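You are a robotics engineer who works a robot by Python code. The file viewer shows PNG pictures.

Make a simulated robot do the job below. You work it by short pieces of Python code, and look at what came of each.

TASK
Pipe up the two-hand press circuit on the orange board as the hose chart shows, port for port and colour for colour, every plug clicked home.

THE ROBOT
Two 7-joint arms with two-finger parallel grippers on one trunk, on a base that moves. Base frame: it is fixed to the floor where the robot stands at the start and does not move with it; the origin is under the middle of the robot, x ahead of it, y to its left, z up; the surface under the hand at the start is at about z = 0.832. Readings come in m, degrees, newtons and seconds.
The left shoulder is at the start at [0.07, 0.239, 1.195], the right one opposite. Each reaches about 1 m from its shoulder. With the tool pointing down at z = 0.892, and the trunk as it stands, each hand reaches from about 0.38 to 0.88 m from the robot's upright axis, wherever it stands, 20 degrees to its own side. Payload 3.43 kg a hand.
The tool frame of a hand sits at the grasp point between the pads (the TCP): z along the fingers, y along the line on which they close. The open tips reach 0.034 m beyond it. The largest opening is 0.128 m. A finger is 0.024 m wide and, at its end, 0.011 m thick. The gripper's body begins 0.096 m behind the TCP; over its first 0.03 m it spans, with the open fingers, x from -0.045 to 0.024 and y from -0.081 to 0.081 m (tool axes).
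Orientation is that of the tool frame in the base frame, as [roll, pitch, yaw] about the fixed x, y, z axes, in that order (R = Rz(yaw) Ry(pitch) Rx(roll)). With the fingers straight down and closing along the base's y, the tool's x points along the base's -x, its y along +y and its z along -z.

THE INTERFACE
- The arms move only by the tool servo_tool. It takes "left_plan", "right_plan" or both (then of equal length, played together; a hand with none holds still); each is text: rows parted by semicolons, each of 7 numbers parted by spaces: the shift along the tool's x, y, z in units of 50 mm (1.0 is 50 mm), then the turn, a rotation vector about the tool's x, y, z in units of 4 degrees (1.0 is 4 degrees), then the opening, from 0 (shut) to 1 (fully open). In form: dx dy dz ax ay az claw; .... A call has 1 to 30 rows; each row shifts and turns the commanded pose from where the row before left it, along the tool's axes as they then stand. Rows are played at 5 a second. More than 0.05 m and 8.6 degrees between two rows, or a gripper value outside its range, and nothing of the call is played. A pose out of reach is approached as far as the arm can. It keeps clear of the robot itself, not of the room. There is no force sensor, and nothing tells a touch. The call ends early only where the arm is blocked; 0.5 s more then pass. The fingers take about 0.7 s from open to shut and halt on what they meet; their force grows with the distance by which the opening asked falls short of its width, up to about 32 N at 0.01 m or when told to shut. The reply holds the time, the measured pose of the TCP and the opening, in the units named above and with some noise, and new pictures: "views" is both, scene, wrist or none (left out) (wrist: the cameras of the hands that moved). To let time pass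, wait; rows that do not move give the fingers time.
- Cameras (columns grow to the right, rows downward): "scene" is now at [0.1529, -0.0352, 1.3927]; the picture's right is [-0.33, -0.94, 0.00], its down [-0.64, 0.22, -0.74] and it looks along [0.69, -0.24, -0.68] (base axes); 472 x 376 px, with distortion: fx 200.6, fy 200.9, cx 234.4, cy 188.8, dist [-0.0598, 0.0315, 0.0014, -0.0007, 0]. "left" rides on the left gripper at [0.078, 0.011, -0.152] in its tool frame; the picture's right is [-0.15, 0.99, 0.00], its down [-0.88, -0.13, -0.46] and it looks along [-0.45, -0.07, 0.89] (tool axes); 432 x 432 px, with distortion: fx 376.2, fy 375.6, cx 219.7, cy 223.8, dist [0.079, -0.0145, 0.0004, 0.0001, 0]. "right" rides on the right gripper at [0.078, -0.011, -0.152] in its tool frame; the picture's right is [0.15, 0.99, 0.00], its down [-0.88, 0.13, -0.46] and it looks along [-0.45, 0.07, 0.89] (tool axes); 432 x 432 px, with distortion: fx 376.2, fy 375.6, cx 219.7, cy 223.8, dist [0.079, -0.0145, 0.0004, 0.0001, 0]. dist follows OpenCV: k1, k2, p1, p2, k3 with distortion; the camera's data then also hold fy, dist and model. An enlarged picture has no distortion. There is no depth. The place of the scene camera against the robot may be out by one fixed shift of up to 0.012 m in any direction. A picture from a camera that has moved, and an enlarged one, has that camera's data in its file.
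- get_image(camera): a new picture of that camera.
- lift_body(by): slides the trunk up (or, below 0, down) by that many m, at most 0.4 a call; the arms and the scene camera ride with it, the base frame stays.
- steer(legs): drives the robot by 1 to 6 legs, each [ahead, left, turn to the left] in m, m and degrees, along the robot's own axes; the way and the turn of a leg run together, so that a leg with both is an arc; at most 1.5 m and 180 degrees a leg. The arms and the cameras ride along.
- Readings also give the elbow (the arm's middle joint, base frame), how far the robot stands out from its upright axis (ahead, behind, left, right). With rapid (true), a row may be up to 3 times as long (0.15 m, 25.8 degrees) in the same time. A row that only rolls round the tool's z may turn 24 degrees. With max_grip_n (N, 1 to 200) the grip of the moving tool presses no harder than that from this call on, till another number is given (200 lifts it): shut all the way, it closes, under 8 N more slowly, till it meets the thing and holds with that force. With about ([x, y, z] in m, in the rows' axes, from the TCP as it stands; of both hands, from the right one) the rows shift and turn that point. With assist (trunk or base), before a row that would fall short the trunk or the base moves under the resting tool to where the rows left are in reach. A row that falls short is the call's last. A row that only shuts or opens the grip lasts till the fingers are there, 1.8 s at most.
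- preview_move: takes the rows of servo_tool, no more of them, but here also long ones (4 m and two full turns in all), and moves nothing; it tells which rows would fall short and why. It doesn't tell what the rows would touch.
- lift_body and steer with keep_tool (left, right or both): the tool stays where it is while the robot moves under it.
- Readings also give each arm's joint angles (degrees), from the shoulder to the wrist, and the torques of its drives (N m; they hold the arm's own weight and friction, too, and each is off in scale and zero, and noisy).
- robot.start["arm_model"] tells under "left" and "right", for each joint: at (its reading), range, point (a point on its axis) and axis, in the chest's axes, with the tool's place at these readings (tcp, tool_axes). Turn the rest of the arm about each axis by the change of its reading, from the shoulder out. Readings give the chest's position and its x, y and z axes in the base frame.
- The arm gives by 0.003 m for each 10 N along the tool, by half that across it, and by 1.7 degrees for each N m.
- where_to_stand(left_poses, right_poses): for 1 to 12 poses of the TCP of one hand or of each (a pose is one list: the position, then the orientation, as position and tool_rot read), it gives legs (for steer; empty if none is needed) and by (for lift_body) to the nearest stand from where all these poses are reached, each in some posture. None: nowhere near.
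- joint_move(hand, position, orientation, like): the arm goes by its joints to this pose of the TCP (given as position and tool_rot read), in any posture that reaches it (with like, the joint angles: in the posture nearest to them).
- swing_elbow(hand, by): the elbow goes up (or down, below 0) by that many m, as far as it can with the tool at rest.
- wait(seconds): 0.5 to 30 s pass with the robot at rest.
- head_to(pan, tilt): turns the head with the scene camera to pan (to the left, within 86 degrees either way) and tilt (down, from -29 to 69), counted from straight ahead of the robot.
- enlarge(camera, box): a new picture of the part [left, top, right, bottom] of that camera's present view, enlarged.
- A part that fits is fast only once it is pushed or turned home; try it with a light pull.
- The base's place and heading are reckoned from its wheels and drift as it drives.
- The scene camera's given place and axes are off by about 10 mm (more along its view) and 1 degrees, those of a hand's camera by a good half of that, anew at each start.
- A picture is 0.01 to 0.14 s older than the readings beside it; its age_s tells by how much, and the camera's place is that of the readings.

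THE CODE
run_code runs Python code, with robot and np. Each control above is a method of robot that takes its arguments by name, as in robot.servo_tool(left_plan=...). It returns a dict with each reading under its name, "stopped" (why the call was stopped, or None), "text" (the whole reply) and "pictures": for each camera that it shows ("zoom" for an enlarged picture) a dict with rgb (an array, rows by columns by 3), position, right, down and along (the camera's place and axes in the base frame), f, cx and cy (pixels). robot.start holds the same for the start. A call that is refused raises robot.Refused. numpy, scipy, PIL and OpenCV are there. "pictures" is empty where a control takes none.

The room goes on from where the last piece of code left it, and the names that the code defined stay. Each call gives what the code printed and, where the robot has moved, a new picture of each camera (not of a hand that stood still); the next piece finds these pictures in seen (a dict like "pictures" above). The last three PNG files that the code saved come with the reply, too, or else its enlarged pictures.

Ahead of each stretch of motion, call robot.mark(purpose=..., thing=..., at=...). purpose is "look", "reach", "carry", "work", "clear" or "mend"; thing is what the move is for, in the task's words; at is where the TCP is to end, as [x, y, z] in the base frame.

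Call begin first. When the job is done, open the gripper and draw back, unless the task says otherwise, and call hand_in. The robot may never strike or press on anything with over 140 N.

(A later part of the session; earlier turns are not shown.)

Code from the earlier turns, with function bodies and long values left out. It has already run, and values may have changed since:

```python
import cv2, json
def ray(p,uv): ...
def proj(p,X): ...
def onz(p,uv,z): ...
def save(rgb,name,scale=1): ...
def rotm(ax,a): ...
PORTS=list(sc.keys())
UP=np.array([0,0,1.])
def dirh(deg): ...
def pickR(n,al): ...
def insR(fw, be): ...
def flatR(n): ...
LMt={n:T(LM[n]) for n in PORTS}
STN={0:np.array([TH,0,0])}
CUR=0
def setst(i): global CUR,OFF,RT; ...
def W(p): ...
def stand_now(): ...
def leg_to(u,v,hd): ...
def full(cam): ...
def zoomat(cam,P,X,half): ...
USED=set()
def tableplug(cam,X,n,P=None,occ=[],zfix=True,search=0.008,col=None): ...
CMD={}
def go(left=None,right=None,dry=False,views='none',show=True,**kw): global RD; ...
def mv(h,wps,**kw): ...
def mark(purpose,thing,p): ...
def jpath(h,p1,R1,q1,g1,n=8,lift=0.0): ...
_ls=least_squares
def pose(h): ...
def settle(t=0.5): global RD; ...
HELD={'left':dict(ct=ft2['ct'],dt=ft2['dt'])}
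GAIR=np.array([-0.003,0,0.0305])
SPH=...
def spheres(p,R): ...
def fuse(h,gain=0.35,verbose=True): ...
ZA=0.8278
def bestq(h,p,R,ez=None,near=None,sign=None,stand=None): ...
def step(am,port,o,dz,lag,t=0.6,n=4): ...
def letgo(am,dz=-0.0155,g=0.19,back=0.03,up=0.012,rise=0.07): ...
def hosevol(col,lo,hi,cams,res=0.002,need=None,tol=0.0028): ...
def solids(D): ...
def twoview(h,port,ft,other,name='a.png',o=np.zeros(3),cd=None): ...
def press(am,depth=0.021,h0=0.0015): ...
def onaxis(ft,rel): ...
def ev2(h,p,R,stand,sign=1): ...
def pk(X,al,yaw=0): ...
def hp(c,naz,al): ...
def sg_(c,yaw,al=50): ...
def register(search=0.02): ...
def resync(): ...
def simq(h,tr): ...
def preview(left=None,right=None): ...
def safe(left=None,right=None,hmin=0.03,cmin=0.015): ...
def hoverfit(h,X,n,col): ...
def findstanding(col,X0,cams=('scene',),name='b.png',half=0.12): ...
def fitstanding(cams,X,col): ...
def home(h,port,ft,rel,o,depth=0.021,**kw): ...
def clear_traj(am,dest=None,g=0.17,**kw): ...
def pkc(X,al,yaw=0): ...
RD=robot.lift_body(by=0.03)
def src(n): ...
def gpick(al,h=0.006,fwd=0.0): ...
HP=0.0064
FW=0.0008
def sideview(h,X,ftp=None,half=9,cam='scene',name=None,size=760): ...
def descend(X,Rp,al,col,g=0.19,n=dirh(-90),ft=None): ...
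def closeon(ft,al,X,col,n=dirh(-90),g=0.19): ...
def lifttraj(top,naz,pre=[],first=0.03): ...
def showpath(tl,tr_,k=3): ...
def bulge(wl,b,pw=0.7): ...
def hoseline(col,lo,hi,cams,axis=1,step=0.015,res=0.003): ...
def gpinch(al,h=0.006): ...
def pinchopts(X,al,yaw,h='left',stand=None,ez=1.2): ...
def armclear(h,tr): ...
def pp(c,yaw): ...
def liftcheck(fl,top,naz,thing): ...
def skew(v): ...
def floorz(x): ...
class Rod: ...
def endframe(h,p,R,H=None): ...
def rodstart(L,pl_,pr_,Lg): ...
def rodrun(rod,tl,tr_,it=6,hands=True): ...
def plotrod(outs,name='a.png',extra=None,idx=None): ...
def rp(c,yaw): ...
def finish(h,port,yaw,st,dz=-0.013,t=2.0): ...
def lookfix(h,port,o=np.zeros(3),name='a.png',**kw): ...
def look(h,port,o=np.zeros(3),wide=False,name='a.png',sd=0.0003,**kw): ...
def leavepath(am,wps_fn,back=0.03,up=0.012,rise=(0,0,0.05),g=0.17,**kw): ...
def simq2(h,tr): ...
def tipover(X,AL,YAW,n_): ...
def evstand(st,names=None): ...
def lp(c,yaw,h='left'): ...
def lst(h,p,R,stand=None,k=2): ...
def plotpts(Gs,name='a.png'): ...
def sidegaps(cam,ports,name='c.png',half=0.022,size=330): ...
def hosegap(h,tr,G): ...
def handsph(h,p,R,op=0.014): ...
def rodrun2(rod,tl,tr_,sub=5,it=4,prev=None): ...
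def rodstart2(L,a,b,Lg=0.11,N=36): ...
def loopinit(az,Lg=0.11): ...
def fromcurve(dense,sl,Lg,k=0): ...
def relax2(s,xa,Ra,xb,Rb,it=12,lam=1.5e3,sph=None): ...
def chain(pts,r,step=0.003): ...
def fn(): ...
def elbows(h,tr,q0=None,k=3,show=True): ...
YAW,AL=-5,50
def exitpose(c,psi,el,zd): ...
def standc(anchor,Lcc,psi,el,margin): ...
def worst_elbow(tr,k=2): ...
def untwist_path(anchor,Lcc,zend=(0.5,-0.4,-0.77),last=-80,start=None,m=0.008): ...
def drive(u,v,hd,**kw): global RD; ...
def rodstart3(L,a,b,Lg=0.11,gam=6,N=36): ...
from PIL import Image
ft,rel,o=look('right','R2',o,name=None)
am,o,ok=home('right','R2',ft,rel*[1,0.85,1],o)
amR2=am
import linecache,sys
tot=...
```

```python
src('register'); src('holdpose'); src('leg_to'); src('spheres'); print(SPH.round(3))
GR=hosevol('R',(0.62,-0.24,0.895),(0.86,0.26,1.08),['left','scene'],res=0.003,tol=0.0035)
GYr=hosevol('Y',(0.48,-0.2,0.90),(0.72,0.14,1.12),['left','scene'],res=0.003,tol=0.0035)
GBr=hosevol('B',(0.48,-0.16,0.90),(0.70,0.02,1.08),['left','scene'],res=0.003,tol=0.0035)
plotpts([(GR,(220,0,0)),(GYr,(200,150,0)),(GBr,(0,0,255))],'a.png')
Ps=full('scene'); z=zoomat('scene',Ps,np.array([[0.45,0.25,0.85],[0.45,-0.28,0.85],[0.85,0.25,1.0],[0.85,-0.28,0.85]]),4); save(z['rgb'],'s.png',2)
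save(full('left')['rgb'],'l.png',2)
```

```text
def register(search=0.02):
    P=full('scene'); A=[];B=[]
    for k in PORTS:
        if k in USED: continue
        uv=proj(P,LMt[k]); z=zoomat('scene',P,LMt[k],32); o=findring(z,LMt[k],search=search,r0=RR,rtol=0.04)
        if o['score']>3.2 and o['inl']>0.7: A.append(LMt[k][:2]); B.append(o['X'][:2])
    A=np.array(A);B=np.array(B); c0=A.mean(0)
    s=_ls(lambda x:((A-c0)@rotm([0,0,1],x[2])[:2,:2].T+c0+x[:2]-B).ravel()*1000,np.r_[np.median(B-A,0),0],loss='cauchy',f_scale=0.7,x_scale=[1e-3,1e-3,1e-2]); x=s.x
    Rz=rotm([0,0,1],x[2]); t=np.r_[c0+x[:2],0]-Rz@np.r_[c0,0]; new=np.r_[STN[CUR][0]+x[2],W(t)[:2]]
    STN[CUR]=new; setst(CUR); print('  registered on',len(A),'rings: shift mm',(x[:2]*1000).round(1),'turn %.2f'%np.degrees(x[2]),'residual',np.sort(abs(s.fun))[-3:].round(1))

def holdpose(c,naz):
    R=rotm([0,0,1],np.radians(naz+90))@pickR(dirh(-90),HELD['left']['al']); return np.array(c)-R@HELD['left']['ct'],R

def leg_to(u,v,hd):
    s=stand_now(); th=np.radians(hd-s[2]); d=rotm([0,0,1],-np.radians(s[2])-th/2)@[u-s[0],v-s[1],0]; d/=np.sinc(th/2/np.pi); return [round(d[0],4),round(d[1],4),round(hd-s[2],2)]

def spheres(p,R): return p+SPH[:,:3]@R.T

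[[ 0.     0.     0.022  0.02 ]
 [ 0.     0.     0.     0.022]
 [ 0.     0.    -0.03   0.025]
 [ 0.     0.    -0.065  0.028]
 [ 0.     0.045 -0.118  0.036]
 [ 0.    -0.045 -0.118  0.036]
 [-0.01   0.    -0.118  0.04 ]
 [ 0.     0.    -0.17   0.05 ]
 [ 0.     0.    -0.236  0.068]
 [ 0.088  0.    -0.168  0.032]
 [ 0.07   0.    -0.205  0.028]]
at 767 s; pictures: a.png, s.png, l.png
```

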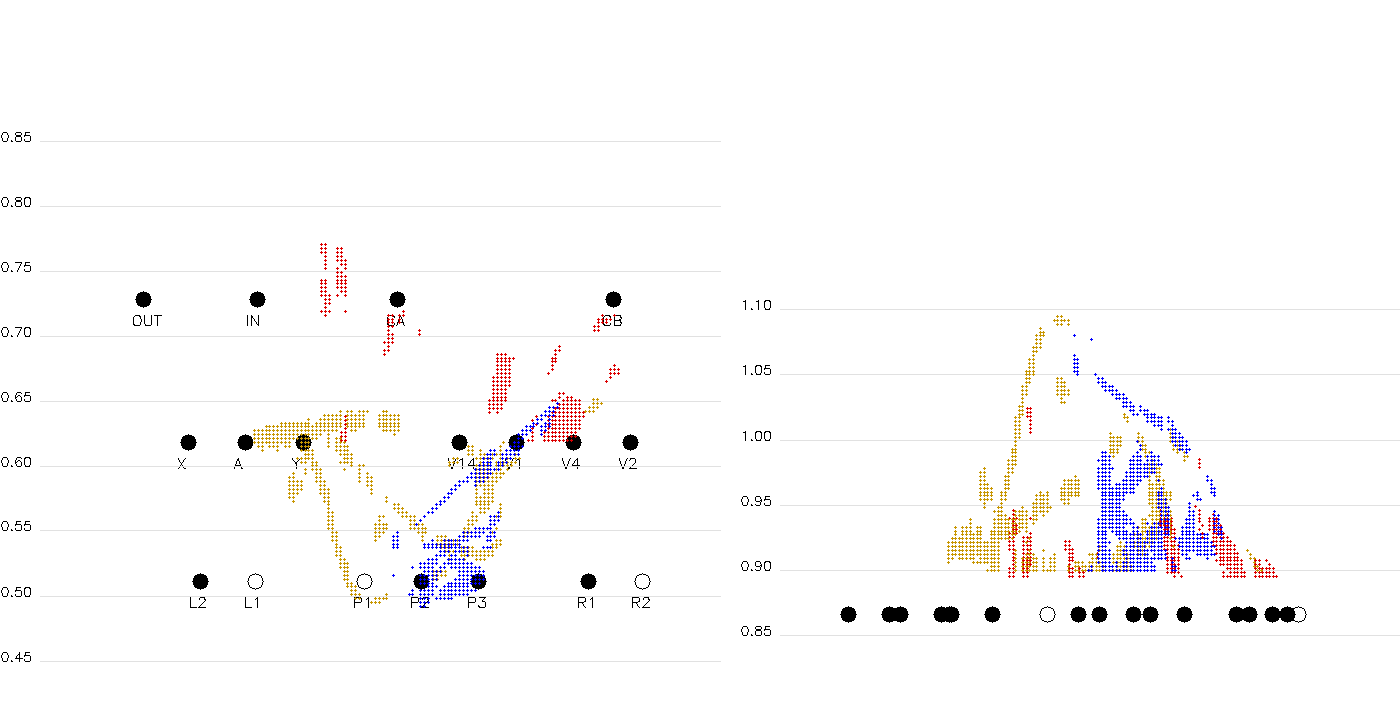

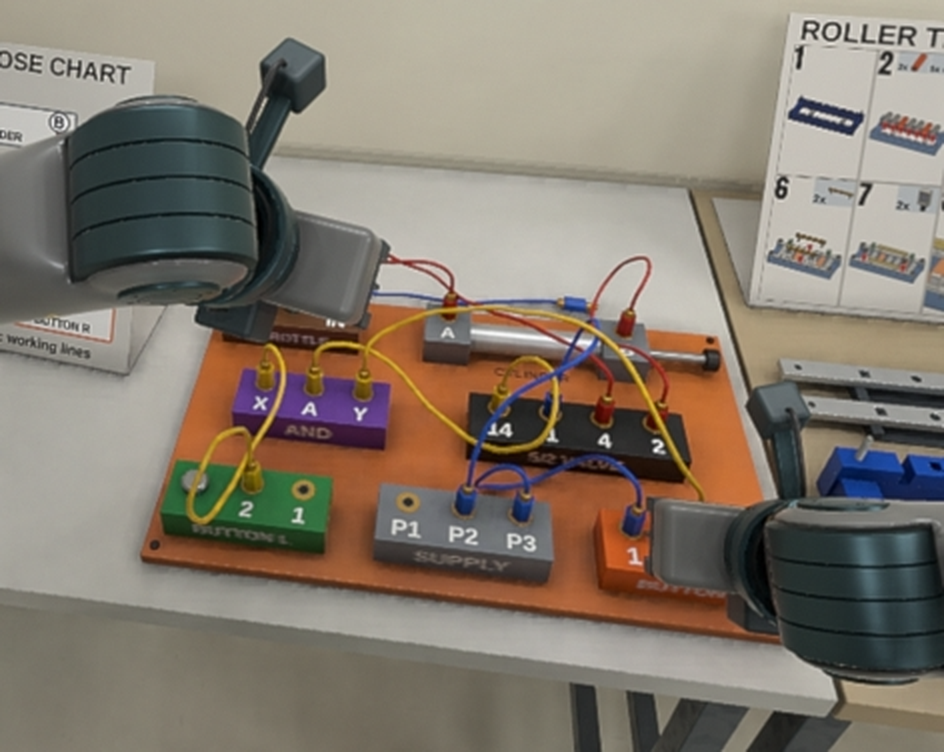

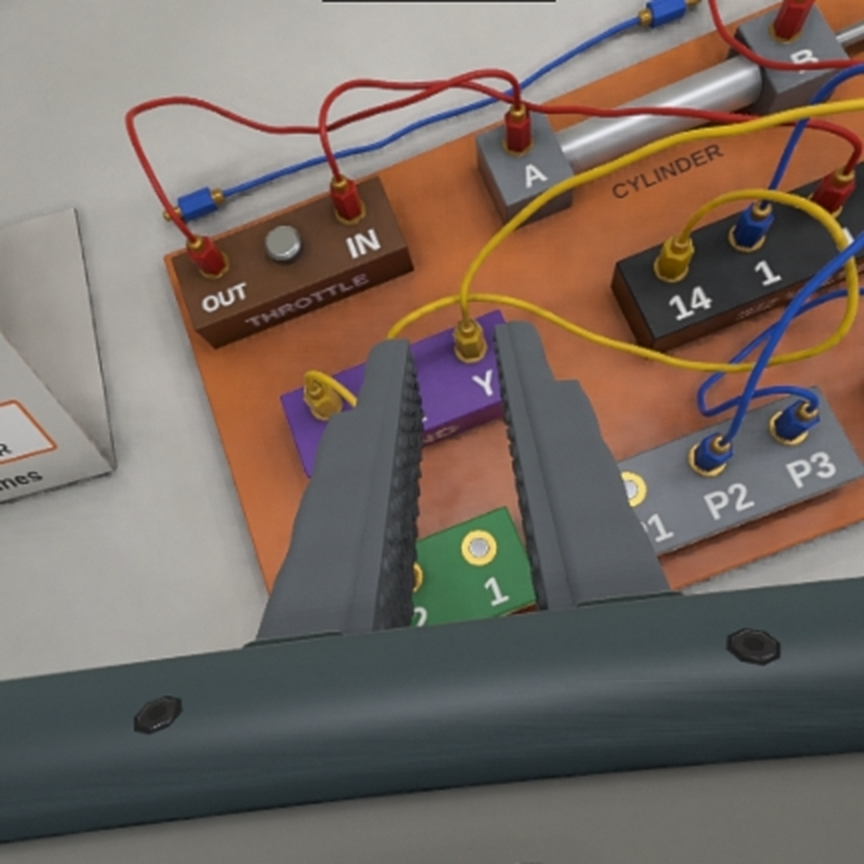

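```python
XB1=np.array([0.8017,-0.1305,ZA]); nB1=dirh(-93)
f2=tableplug('scene',XB1,nB1,col='B'); print('scene',f2['c'],f2['score'],np.degrees(np.arctan2(f2['R'][1,2],f2['R'][0,2])))
AL=47
HL=dict(HELD['left'])
def pickposes(YAW,AL=47):
    Rp=pickR(dirh(-93+YAW),AL); pg=XB1-Rp@gpick(AL,HP,FW); ph=pg-nB1*0.008+UP*0.033; return Rp,pg,ph
def toppose(c,naz,al=47):
    R=rotm([0,0,1],np.radians(naz+90))@pickR(dirh(-90),al); return np.array(c)-R@gpick(al,HP,FW),R
res=[]
for u in (0.06,0.09,0.12):
  for v in (-0.08,0.0,0.08):
    for hd in (-14,-7,0):
        st=(u,v,hd,1.298); Rp,pg,ph=pickposes(-9)
        a=min(ev2('left',pg,Rp,st)[0],ev2('left',ph+[0,0,0.1],Rp,st)[0])
        b=ev2('left',*toppose([0.90,-0.11,1.13],-76),st)[0]
        c=min(ev2('right',np.array([0.89,-0.03,0.845])-insR(dirh(y),40)@GAIR,insR(dirh(y),40),st)[0] for y in (0,35))
        res.append((u,v,hd,round(a),round(b),round(c)))
for r in res: print(r)
print(RD['stands out'],stand_now()); save(f2['im'],'a.png')
```

```text
scene [ 0.8019 -0.131   0.8278] 0.7333639321369838 -92.04320453282092
(0.06, -0.08, -14, 27, 40, -99)
(0.06, -0.08, -7, 13, 36, 12)
(0.06, -0.08, 0, -99, 23, 23)
(0.06, 0.0, -14, 21, 38, 12)
(0.06, 0.0, -7, 0, 31, 23)
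(0.06, 0.0, 0, -99, 16, 32)
(0.06, 0.08, -14, 7, 35, 22)
(0.06, 0.08, -7, -99, 21, 32)
(0.06, 0.08, 0, -99, -4, 30)
(0.09, -0.08, -14, 27, 37, 5)
(0.09, -0.08, -7, 27, 39, 16)
(0.09, -0.08, 0, 13, 36, 25)
(0.09, 0.0, -14, 27, 32, 17)
(0.09, 0.0, -7, 21, 36, 26)
(0.09, 0.0, 0, -1, 31, 29)
(0.09, 0.08, -14, 24, 30, 26)
(0.09, 0.08, -7, 6, 34, 30)
(0.09, 0.08, 0, -99, 20, 28)
(0.12, -0.08, -14, 27, 31, 9)
(0.12, -0.08, -7, 27, 36, 19)
(0.12, -0.08, 0, 27, 40, 27)
(0.12, 0.0, -14, 25, 28, 20)
(0.12, 0.0, -7, 27, 33, 27)
(0.12, 0.0, 0, 20, 36, 28)
(0.12, 0.08, -14, 25, 27, 27)
(0.12, 0.08, -7, 23, 30, 28)
(0.12, 0.08, 0, 4, 27, 24)
[0.627, 0.299, 0.523, 0.588] (np.float64(-0.082669252445191), np.float64(0.02021430434101408), np.float64(-1.5674350552245784), 1.2988)
at 767 s; pictures: a.png
```

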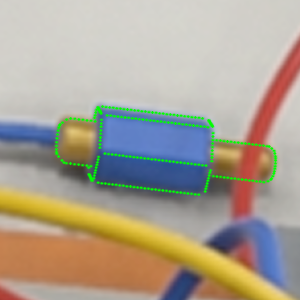

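```python
S6=(0.11,0.0,-5.0)
def before(p,R,S):
    s=stand_now(); Rz=rotm([0,0,1],np.radians(s[2]-S[2])); return Rz@(np.array(p)-[S[0],S[1],0])+[s[0],s[1],0],Rz@R
XB1=np.array([0.8018,-0.1308,ZA]); nB1=dirh(-92.5); AL=47; YAW=-9
Rp,pg,ph=pickposes(YAW,AL)
pb,Rb=before(ph+[0.012,0.0,0.235],Rp,S6); print(pb)
ql=bestq('left',pb,Rb,ez=1.3); print(ql.round())
print('pick q',ev2('left',pg,Rp,S6+(1.298,)))
wl=jpath('left',pb,Rb,ql,0.22,n=10,lift=0.02)
tl=mv('left',wl,w=42,v=0.18,smooth=0.5)
tr_=clear_traj(amR2,[(np.array([0.455,-0.205,0.99]),insR(dirh(12),39),0.18),(np.array([0.47,-0.235,1.11]),insR(dirh(35),40),0.22)],back=0.035,g=0.16)
print(len(tl),len(tr_)); safe(tl,tr_); q1=elbows('left',tl,k=4)
print('min z',[round(float((spheres(p,R)[:,2]-SPH[:,3]).min()),2) for p,R,g in tl[::2]])
keep=CMD['right']; CMD['right']=tr_[-1][:2]; armclear('left',tl); CMD['right']=keep
save(f2['im'],'a.png')
```

```text
[ 0.631  -0.0375  1.1214]
[ 91.  20. -95.  66. -46.  60. 116.]
pick q (np.float64(25.878410565790574), array([  49.863 ,    3.5054,  -36.9916,   47.8784, -104.8519,   77.9073,  101.8346]))
18 14
  hand-hand min 0.185 at 0; chart/wall [0.185 0.492] [15  0]
  sim left ok True clear 0.197 end q [64, 7, -33, 66, -100, 94, 127] elbow [0.39 0.28 1.14] max dq 8
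  sim right ok True clear 0.166 end q [108, 65, -114, 131, -114, 46, 40] elbow [ 0.17 -0.6   1.35] max dq 12
  preview 18 rows: every row is in reach
  ok True elbow v max 0.448 [[0.34, 0.45, 1.14], [0.38, 0.39, 1.17], [0.4, 0.32, 1.18], [0.4, 0.29, 1.17], [0.39, 0.28, 1.14]] end q [64, 7, -33, 66, -100, 94, 127]
min z [1.05, 1.06, 1.07, 1.08, 1.09, 1.09, 1.09, 1.09, 1.09]
  arm to other hand 0.274 at 4
at 767 s; pictures: scene, a.png
```

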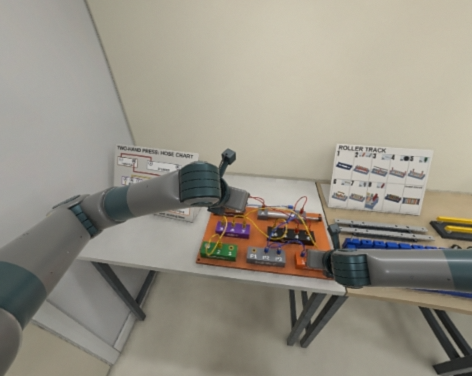

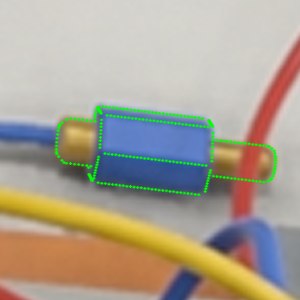

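```python
tr_=clear_traj(amR2,[(np.array([0.455,-0.195,0.99]),insR(dirh(8),40),0.18),(np.array([0.495,-0.195,1.105]),insR(dirh(24),42),0.22)],back=0.035,g=0.16)
print(leg_to(*S6))
if safe(tl,tr_):
    mark('clear','yellow plug in port 2 of Button R',tr_[-1][0]); go(left=tl,right=tr_); USED.add('R2'); settle()
    Pl0=full('left'); Pr0=full('right'); Ps0=full('scene')
    sidegaps('right',['R2','R1','P3','P2','V2','V4','V1','V14'],name='c.png')
    z=zoomat('scene',Ps0,np.array([[0.45,0.25,0.85],[0.45,-0.28,0.85],[0.85,0.25,1.0],[0.85,-0.28,0.85]]),4); save(z['rgb'],'s.png',2); zs0=z
```

```text
[np.float64(0.1935), np.float64(-0.0091), np.float64(-3.43)]
  hand-hand min 0.142 at 17; chart/wall [0.185 0.492] [15  0]
  sim left ok True clear 0.197 end q [64, 7, -33, 66, -100, 94, 127] elbow [0.39 0.28 1.14] max dq 8
  sim right ok True clear 0.166 end q [101, 57, -107, 133, -129, 56, 64] elbow [ 0.23 -0.57  1.34] max dq 7
  preview 18 rows: every row is in reach
  left at [ 0.6307 -0.0366  1.1223] err mm [-0.3  0.8  0.9] deg [ 0.02 -0.02  0.06] op 0.0277 q [70, 14, -49, 69, -86, 84, 129] elb [0.4  0.33 1.17]
  right at [ 0.4957 -0.1952  1.1057] err mm [ 0.7 -0.2  0.7] deg [-0.08  0.24 -0.  ] op 0.0279 q [101, 57, -107, 134, -129, 57, 64] elb [ 0.23 -0.57  1.34]
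at 773 s; pictures: scene, right, left, c.png, s.png
```

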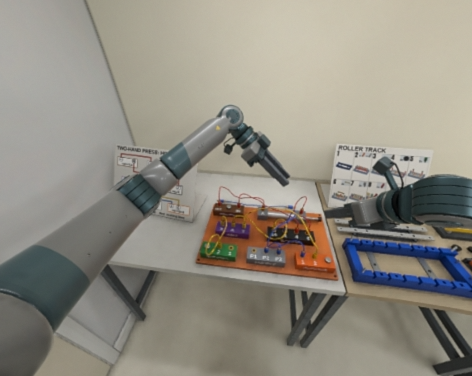

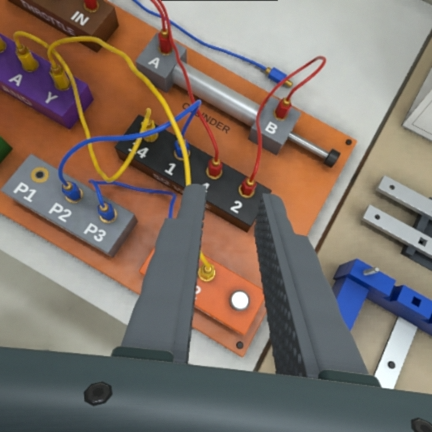

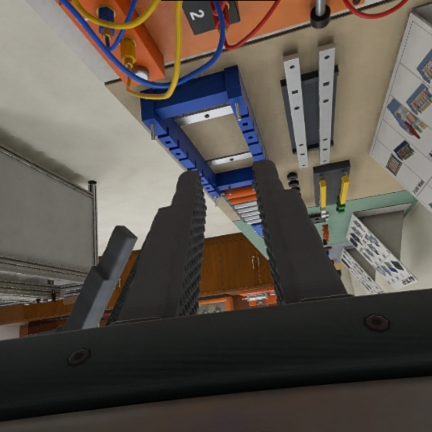

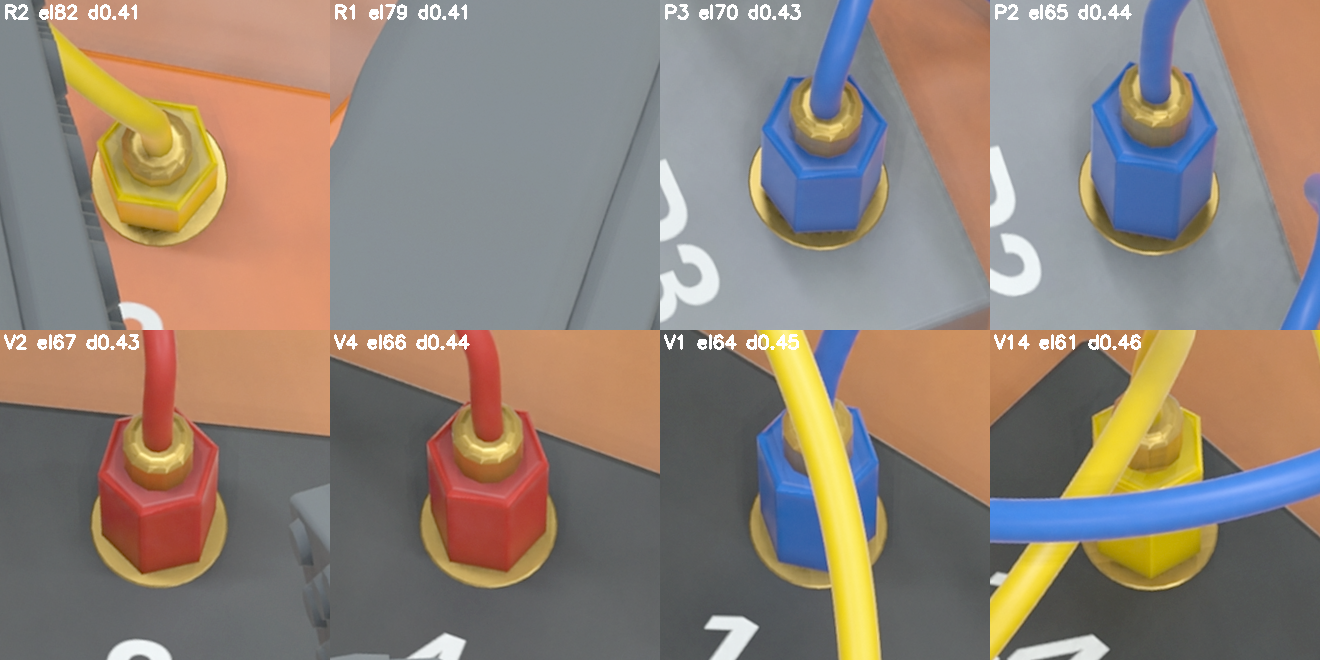

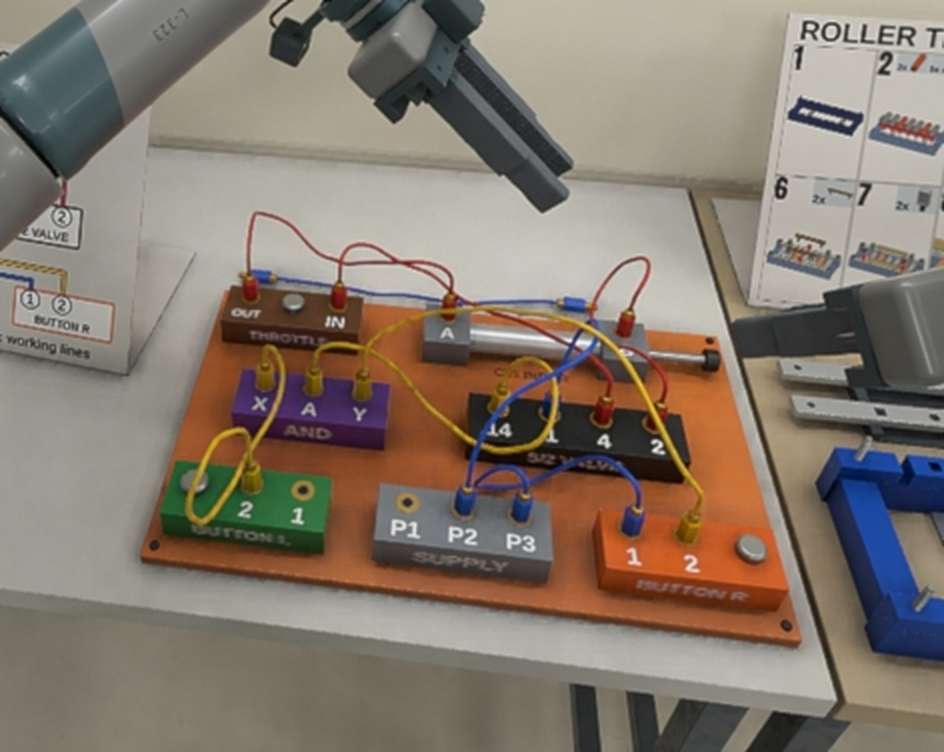

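```python
sidegaps('left',['R2','R1','V2','V4','P3'],name='c.png')
def ortho(z,c,hu,hv,res=0.0002):
    U,V=np.meshgrid(np.arange(hu,-hu-1e-9,-res),np.arange(hv,-hv-1e-9,-res),indexing='ij'); X=np.c_[c[0]+U.ravel(),c[1]+V.ravel(),np.full(U.size,c[2])]
    uv=proj(z,X).astype(np.float32).reshape(U.shape+(2,)); return cv2.remap(z['rgb'],uv[...,0],uv[...,1],cv2.INTER_CUBIC)
Ps=full('scene'); TPL={}; ims=[]
for k in PORTS:
    c=LMt[k]+[-0.0235,0,-0.001]; z=zoomat('scene',Ps,c,32); TPL[k]=(c,ortho(z,c,0.010,0.016)); ims.append(TPL[k][1])
print({k:LMt[k].round(4).tolist() for k in PORTS})
Image.fromarray(np.vstack([np.hstack(ims[i:i+6]) for i in (0,6,12)])).save('a.png')
```

```text
{'OUT': [0.7279, 0.1976, 0.8658], 'IN': [0.728, 0.1096, 0.8658], 'X': [0.6179, 0.1625, 0.8658], 'A': [0.618, 0.1185, 0.8658], 'Y': [0.618, 0.0745, 0.8658], 'L2': [0.5109, 0.1534, 0.8658], 'L1': [0.511, 0.1114, 0.8658], 'P1': [0.5111, 0.0274, 0.8658], 'P2': [0.5111, -0.0166, 0.8658], 'P3': [0.5112, -0.0606, 0.8658], 'V14': [0.6182, -0.0455, 0.8658], 'V1': [0.6182, -0.0895, 0.8658], 'V4': [0.6183, -0.1335, 0.8658], 'V2': [0.6183, -0.1775, 0.8658], 'R1': [0.5113, -0.1446, 0.8658], 'R2': [0.5113, -0.1866, 0.8658], 'CA': [0.7281, 0.0016, 0.8658], 'CB': [0.7283, -0.1644, 0.8658]}
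at 773 s; pictures: c.png, a.png
```

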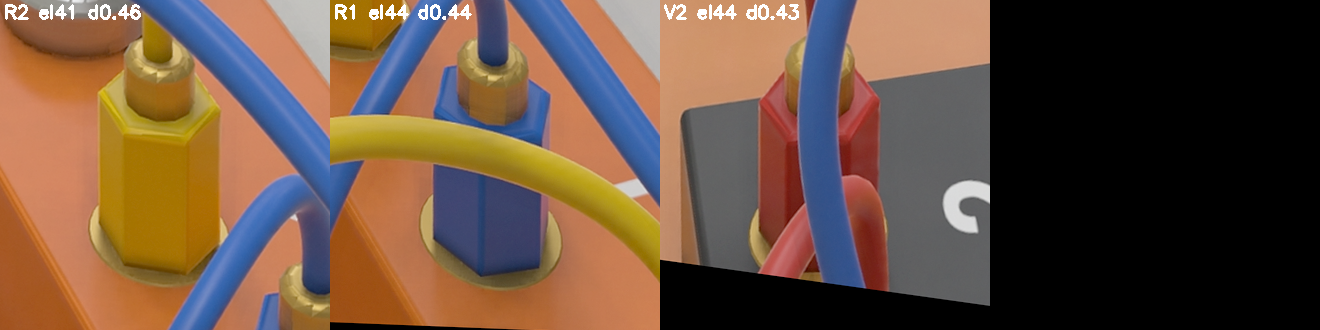

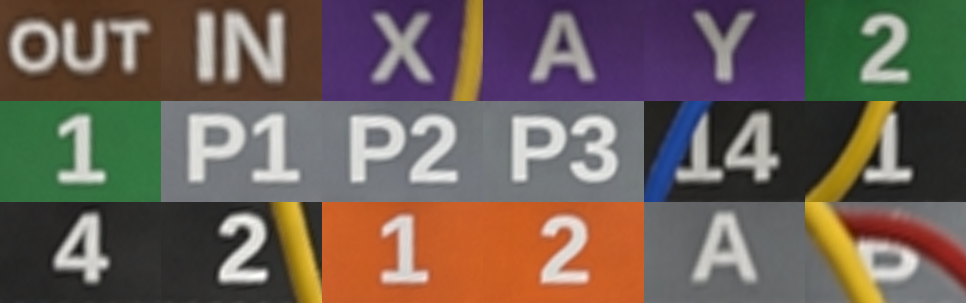

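```python
def register(search=0.014):
    for it in range(2):
        P=full('scene'); A=[];B=[]; s_=search if it==0 else 0.003
        for k,(c,tp) in TPL.items():
            if k in ('CB',): continue
            uv=proj(P,c)
            if not (20<uv[0]<452 and 20<uv[1]<356): continue
            z=zoomat('scene',P,c,32); im=ortho(z,c,0.010+s_,0.016+s_); f=lambda x:x.min(2).astype(np.float32)
            r=cv2.matchTemplate(f(im),f(tp),cv2.TM_CCOEFF_NORMED); _,mx,_,loc=cv2.minMaxLoc(r); n0=(np.array(r.shape)-1)/2
            if mx>0.85: A.append(c[:2]); B.append(c[:2]-0.0002*(np.array([loc[1],loc[0]])-n0))
        A=np.array(A);B=np.array(B); c0=A.mean(0)
        s=_ls(lambda x:((A-c0)@rotm([0,0,1],x[2])[:2,:2].T+c0+x[:2]-B).ravel()*1000,np.r_[np.median(B-A,0),0],loss='cauchy',f_scale=0.7,x_scale=[1e-3,1e-3,1e-2]); x=s.x
        Rz=rotm([0,0,1],x[2]); t=np.r_[c0+x[:2],0]-Rz@np.r_[c0,0]; new=np.r_[STN[CUR][0]+x[2],W(t)[:2]]
        STN[CUR]=new; setst(CUR); print('  registered on',len(A),'labels: shift mm',(x[:2]*1000).round(1),'turn %.2f'%np.degrees(x[2]),'residual',np.sort(abs(s.fun))[-3:].round(1))
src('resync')
mark('reach','last blue hose plug',pg)
drive(*S6)
f2=tableplug('scene',XB1,nB1,col='B'); print('scene',f2['c'],f2['score'],np.degrees(np.arctan2(f2['R'][1,2],f2['R'][0,2])))
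Ps1=full('scene'); z=zoomat('scene',Ps1,np.array([[0.6,0.25,0.85],[0.6,-0.25,0.85],[0.85,0.25,1.0],[0.85,-0.25,0.85]]),4); save(z['rgb'],'s.png',2); zs1=z
Pr1=full('right'); save(Pr1['rgb'],'r.png',2); print(pose('left')[0],pose('right')[0])
```

```text
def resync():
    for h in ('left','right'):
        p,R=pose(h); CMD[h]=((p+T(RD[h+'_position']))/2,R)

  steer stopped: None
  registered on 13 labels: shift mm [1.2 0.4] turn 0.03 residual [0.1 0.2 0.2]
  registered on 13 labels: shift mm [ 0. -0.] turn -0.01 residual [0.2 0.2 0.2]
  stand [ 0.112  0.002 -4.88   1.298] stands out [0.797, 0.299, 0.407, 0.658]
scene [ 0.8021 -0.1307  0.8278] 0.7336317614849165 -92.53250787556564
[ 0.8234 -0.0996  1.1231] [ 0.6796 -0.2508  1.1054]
at 776 s; pictures: scene, right, left, s.png, r.png
```

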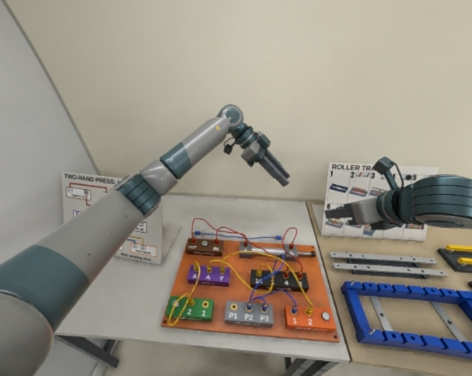

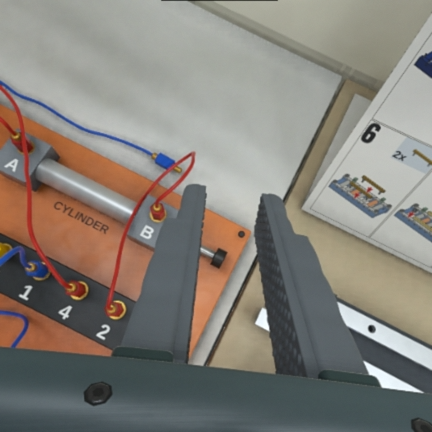

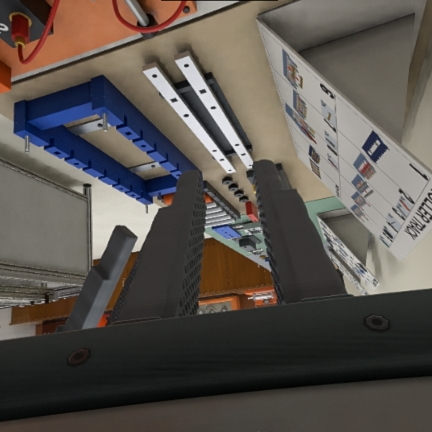

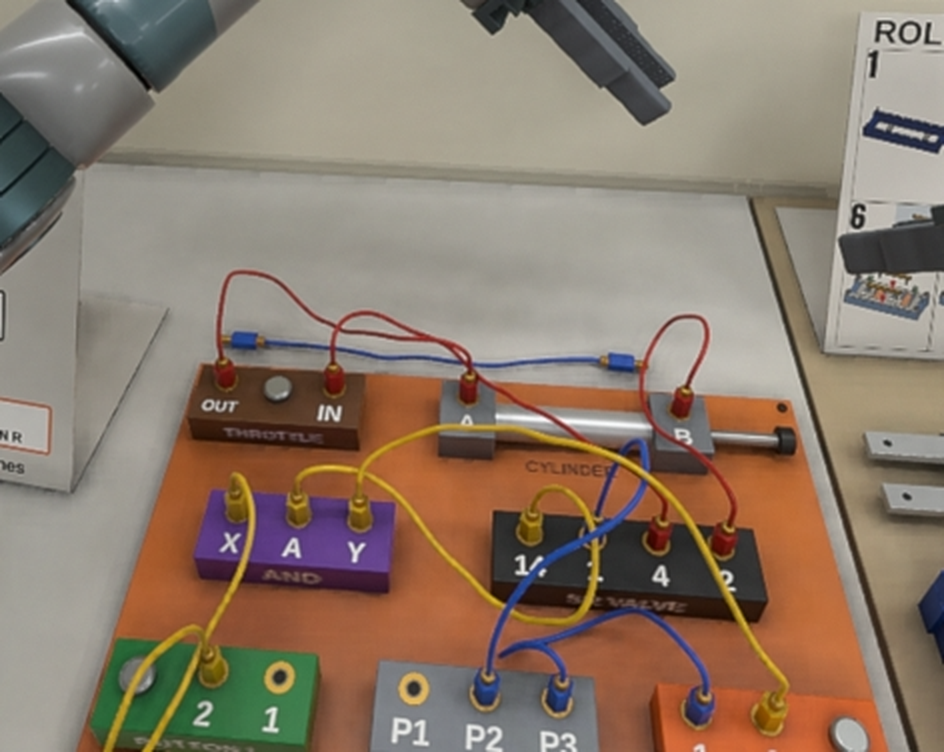

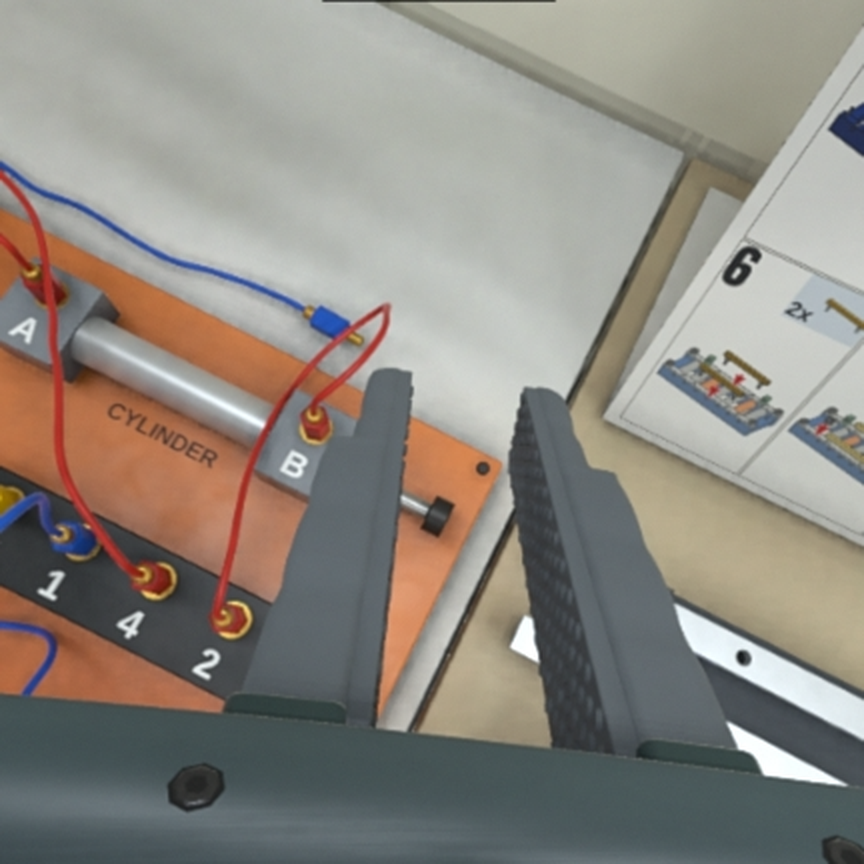

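```python
def tri(obs):
    A=np.zeros((3,3)); b=np.zeros(3); L=[]
    for z,uv in obs:
        d=ray(z,np.array(uv,float)); d/=np.linalg.norm(d); M=np.eye(3)-np.outer(d,d); A+=M; b+=M@z['position']; L.append((M,z['position']))
    X=np.linalg.solve(A,b); return X,max(np.linalg.norm(M@(X-o_)) for M,o_ in L)
for nm,a,b in (('OUT apex',(262,213),(240,271)),('mid',(338,260),(335,326)),('near CA',(420,263),(435,339)),('IN apex',(360,244),(366,313)),('CB apex',(638,258),(693,316)),('CB left',(594,310),(644,368))):
    X,e=tri([(zs0,np.array(a)/2),(zs1,np.array(b)/2)]); print(nm,X.round(3),round(e,4))
print('CB apex r',tri([(zs1,np.array((693,316))/2),(Pr1,np.array((386,305))/2)]))
# dense: red voxels consistent with four views
g=np.stack(np.meshgrid(np.arange(0.64,0.86,0.003),np.arange(-0.22,0.24,0.003),np.arange(0.897,1.03,0.003),indexing='ij'),-1).reshape(-1,3); cnt=np.zeros(len(g),int); vis=np.zeros(len(g),int)
def redmask(rgb):
    r=rgb.astype(int); return (r[...,0]>1.9*r[...,1])&(r[...,0]>1.7*r[...,2])&(r[...,0]>60)&(r[...,1]<r[...,2]+18)
for P in (zs0,zs1,Pr1,Pr0):
    dt=cv2.distanceTransform((~redmask(P['rgb'])).astype(np.uint8),cv2.DIST_L2,3); uv=proj(P,g); dep=(g-P['position'])@P['along']; H,Wd=dt.shape
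    ok=(uv[:,0]>0)&(uv[:,0]<Wd-1)&(uv[:,1]>0)&(uv[:,1]<H-1); d=np.full(len(g),9.); d[ok]=dt[uv[ok,1].round().astype(int),uv[ok,0].round().astype(int)]*dep[ok]/P['f']; cnt+=d<0.0025; vis+=ok
GR=g[(cnt==vis)&(vis>=2)]; GR3=g[(cnt==vis)&(vis>=3)]; plotpts([(GR,(255,170,170)),(GR3,(200,0,0))],'a.png')
```

```text
OUT apex [0.807 0.199 0.91 ] 0.0001
mid [0.782 0.116 0.878] 0.0001
near CA [0.744 0.031 0.916] 0.0017
IN apex [0.773 0.09  0.908] 0.0031
CB apex [ 0.788 -0.177  0.91 ] 0.0005
CB left [ 0.8   -0.152  0.825] 0.0004
CB apex r (array([ 0.7923, -0.1747,  0.9097]), np.float64(0.003699925369975125))
at 776 s; pictures: a.png
```

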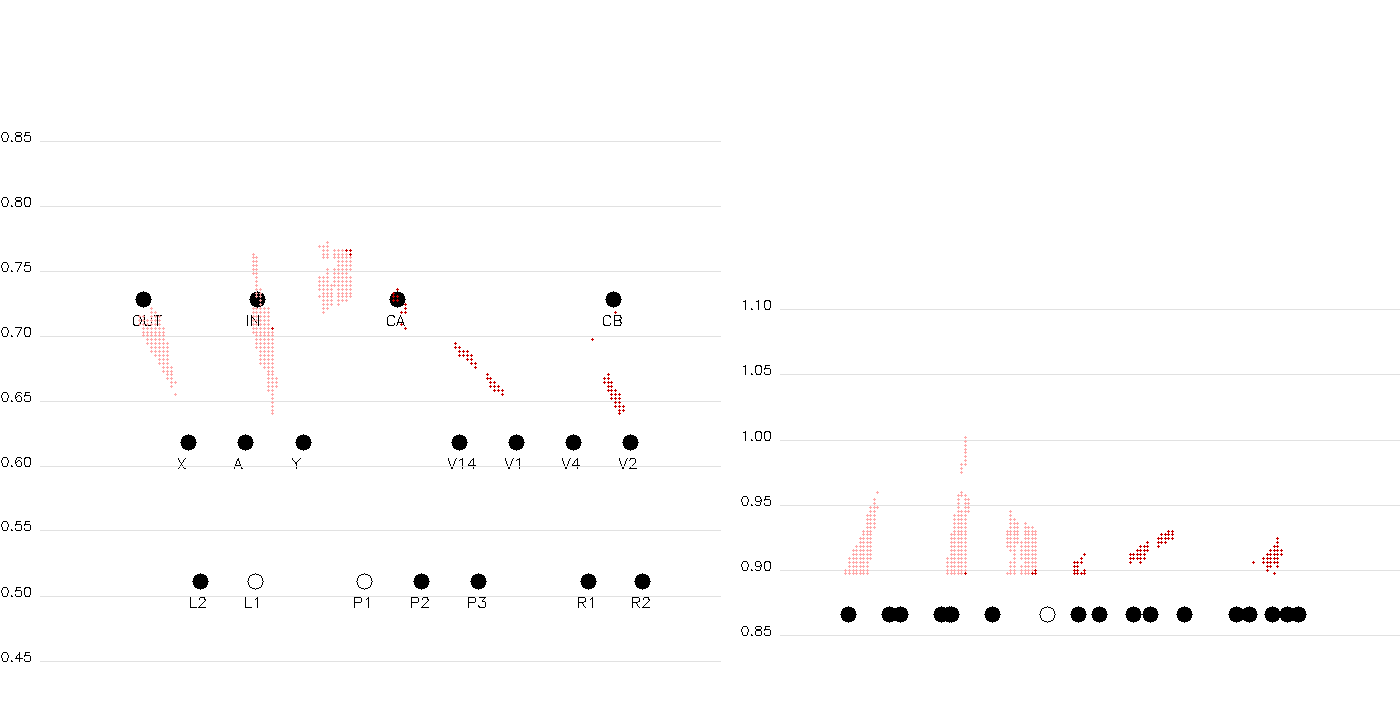

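```python
print('board rear edge',onz(zs1,np.array([620,390])/2,0.833),onz(zs1,np.array([400,378])/2,0.833))
X=(XB1+f2['c'])/2; n_=dirh(-92.5); XB1=X.copy(); Rp,pg,ph=pickposes(YAW,AL)
tl=mv('left',[(ph+[0.006,0.004,0.06],Rp,0.21),(ph,Rp,0.2,0.7)],v=0.18,smooth=0.5)
elbows('left',tl+[(pg,Rp,0.2)],k=3)
if safe(left=tl+[(pg,Rp,0.2)]):
    mark('reach','last blue hose plug',pg); go(left=tl); settle(); fuse('left',0.5)
    ft=hoverfit('left',X,n_,'B'); save(ft['im'],'b.png'); sideview('left',X,dict(c=X,R=flatR(n_)),name='a.png',size=500)
    z=zoomat('scene',full('scene'),np.array([0.78,0.0,0.92]),50); save(z['rgb'],'c.png',2)
```

```text
board rear edge [ 0.7691 -0.1266  0.833 ] [0.7665 0.06   0.833 ]
  ok True elbow v max 0.274 [[0.61, 0.27, 1.17], [0.59, 0.27, 1.13], [0.57, 0.27, 1.09], [0.56, 0.25, 1.07]] end q [54, 7, -53, 48, -91, 70, 103]
  hand-hand min 0.142 at 1; chart/wall [0.118 0.332] [0 0]
  sim left ok True clear 0.084 end q [54, 7, -53, 48, -91, 70, 103] elbow [0.56 0.23 1.06] max dq 6
  preview 12 rows: every row is in reach
  left at [ 0.8087 -0.1018  0.8869] err mm [ 1.6 -1.5  0.5] deg [-0.13  0.33 -0.12] op 0.0261 q [55, 12, -54, 58, -90, 72, 111] elb [0.57 0.26 1.06]
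  fuse left cam [ 1.4 -1.6  0.4] read [ 1.7 -0.2 -0.6] deg [-0.09  0.29 -0.11]
  plug [ 0.801  -0.1297  0.8263] vs known [-0.9  1.  -1.5] n az -92.9 in tool c [23.7 -0.5 62.7] alpha 47.2 side 9.1 roll 28.8 score 0.65
at 779 s; pictures: scene, left, b.png, a.png, c.png
```

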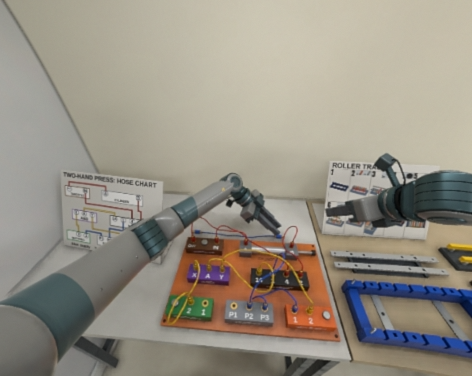

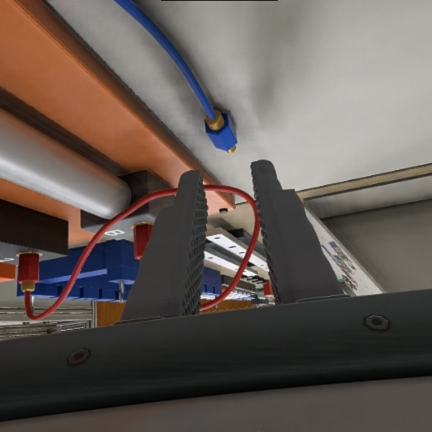

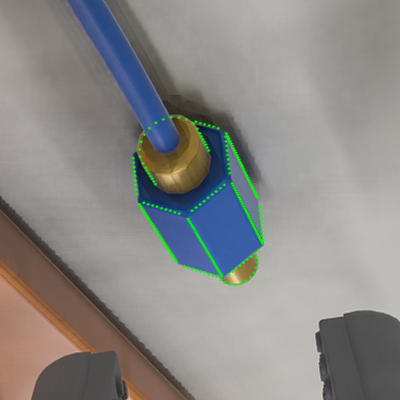

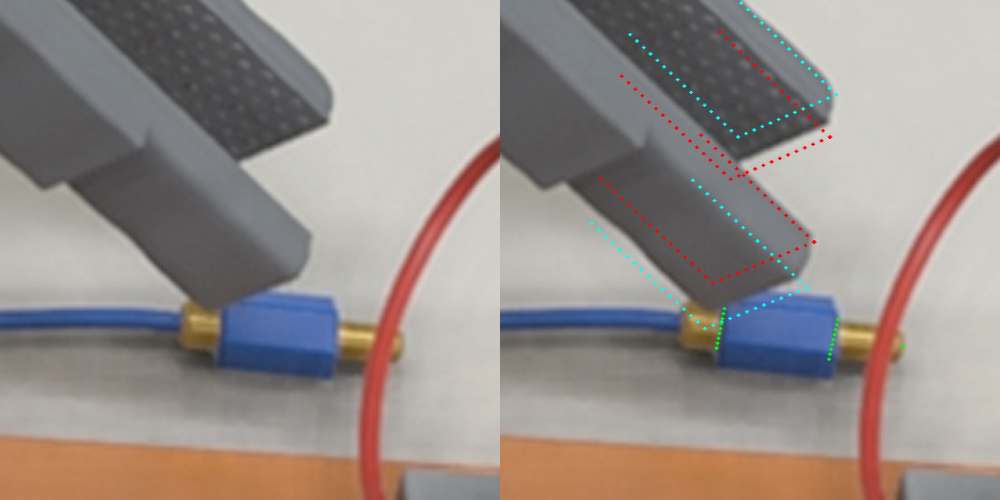

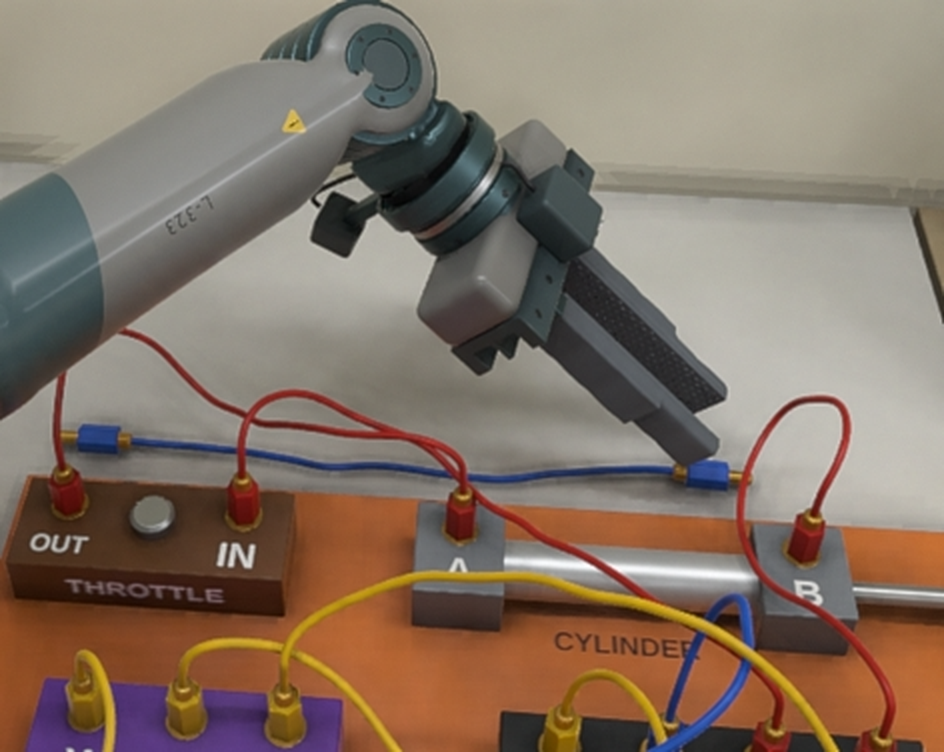

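```python
ft=descend(X,Rp,AL,'B',g=0.19,n=n_,ft=ft)
sidegaps('left',['CB','V2','V4','R2','R1'],name='c.png')
```

```text
fuse left cam [-0.4 -0.4  0.6] read [0.1 0.5 1.5] deg [ 0.25 -0.15 -0.18]
  plug [ 0.8022 -0.1305  0.8269] vs known [ 0.2  0.2 -0.9] n az -93.0 in tool c [ 2.7  1.4 34.8] alpha 47.3 side 9.0 roll 29.6 score 0.66
  wanted [ 3.   0.  34.3]
at 781 s; pictures: scene, left, b.png, a.png, c.png
```

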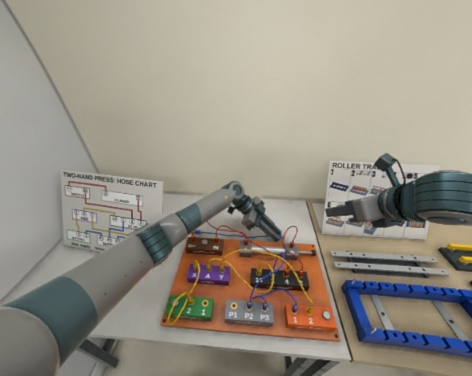

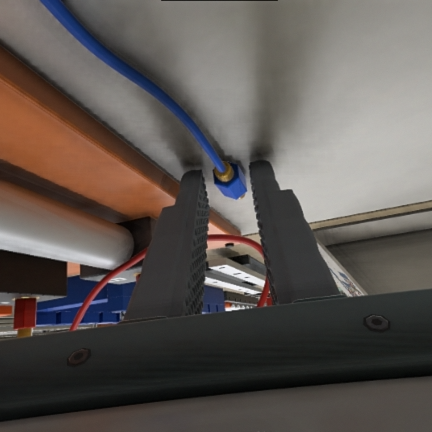

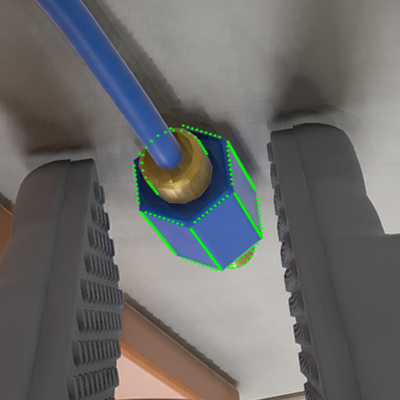

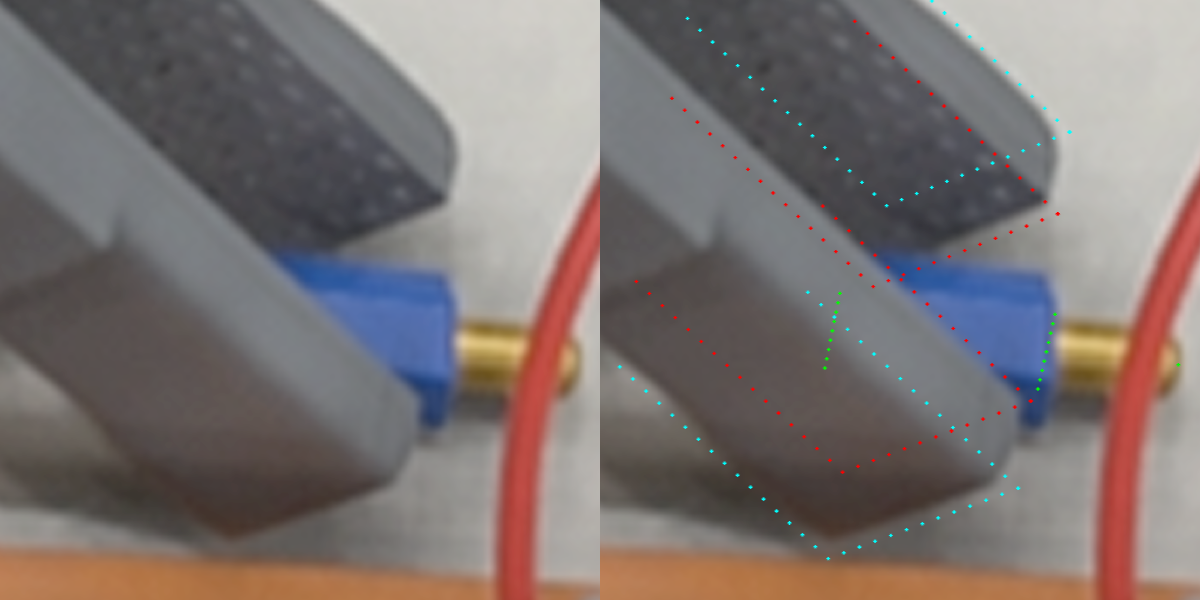

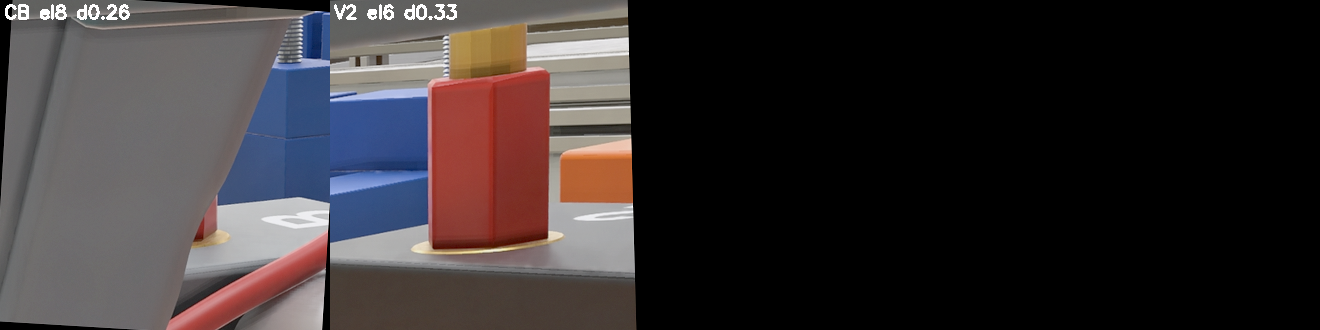

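```python
fl=closeon(ft,AL,X,'B',n=n_); print(RD['left_opening'])
```

```text
shift [ 1.2 -0.8 -0.2]
left c [ 2.3 -0.1 34.2] alpha 50.1 side -0.2 roll 29.1 score 0.62 nose [-13.1  -0.1  52.5] op 0.0144
0.0144
at 783 s; pictures: scene, left, b.png, a.png
```

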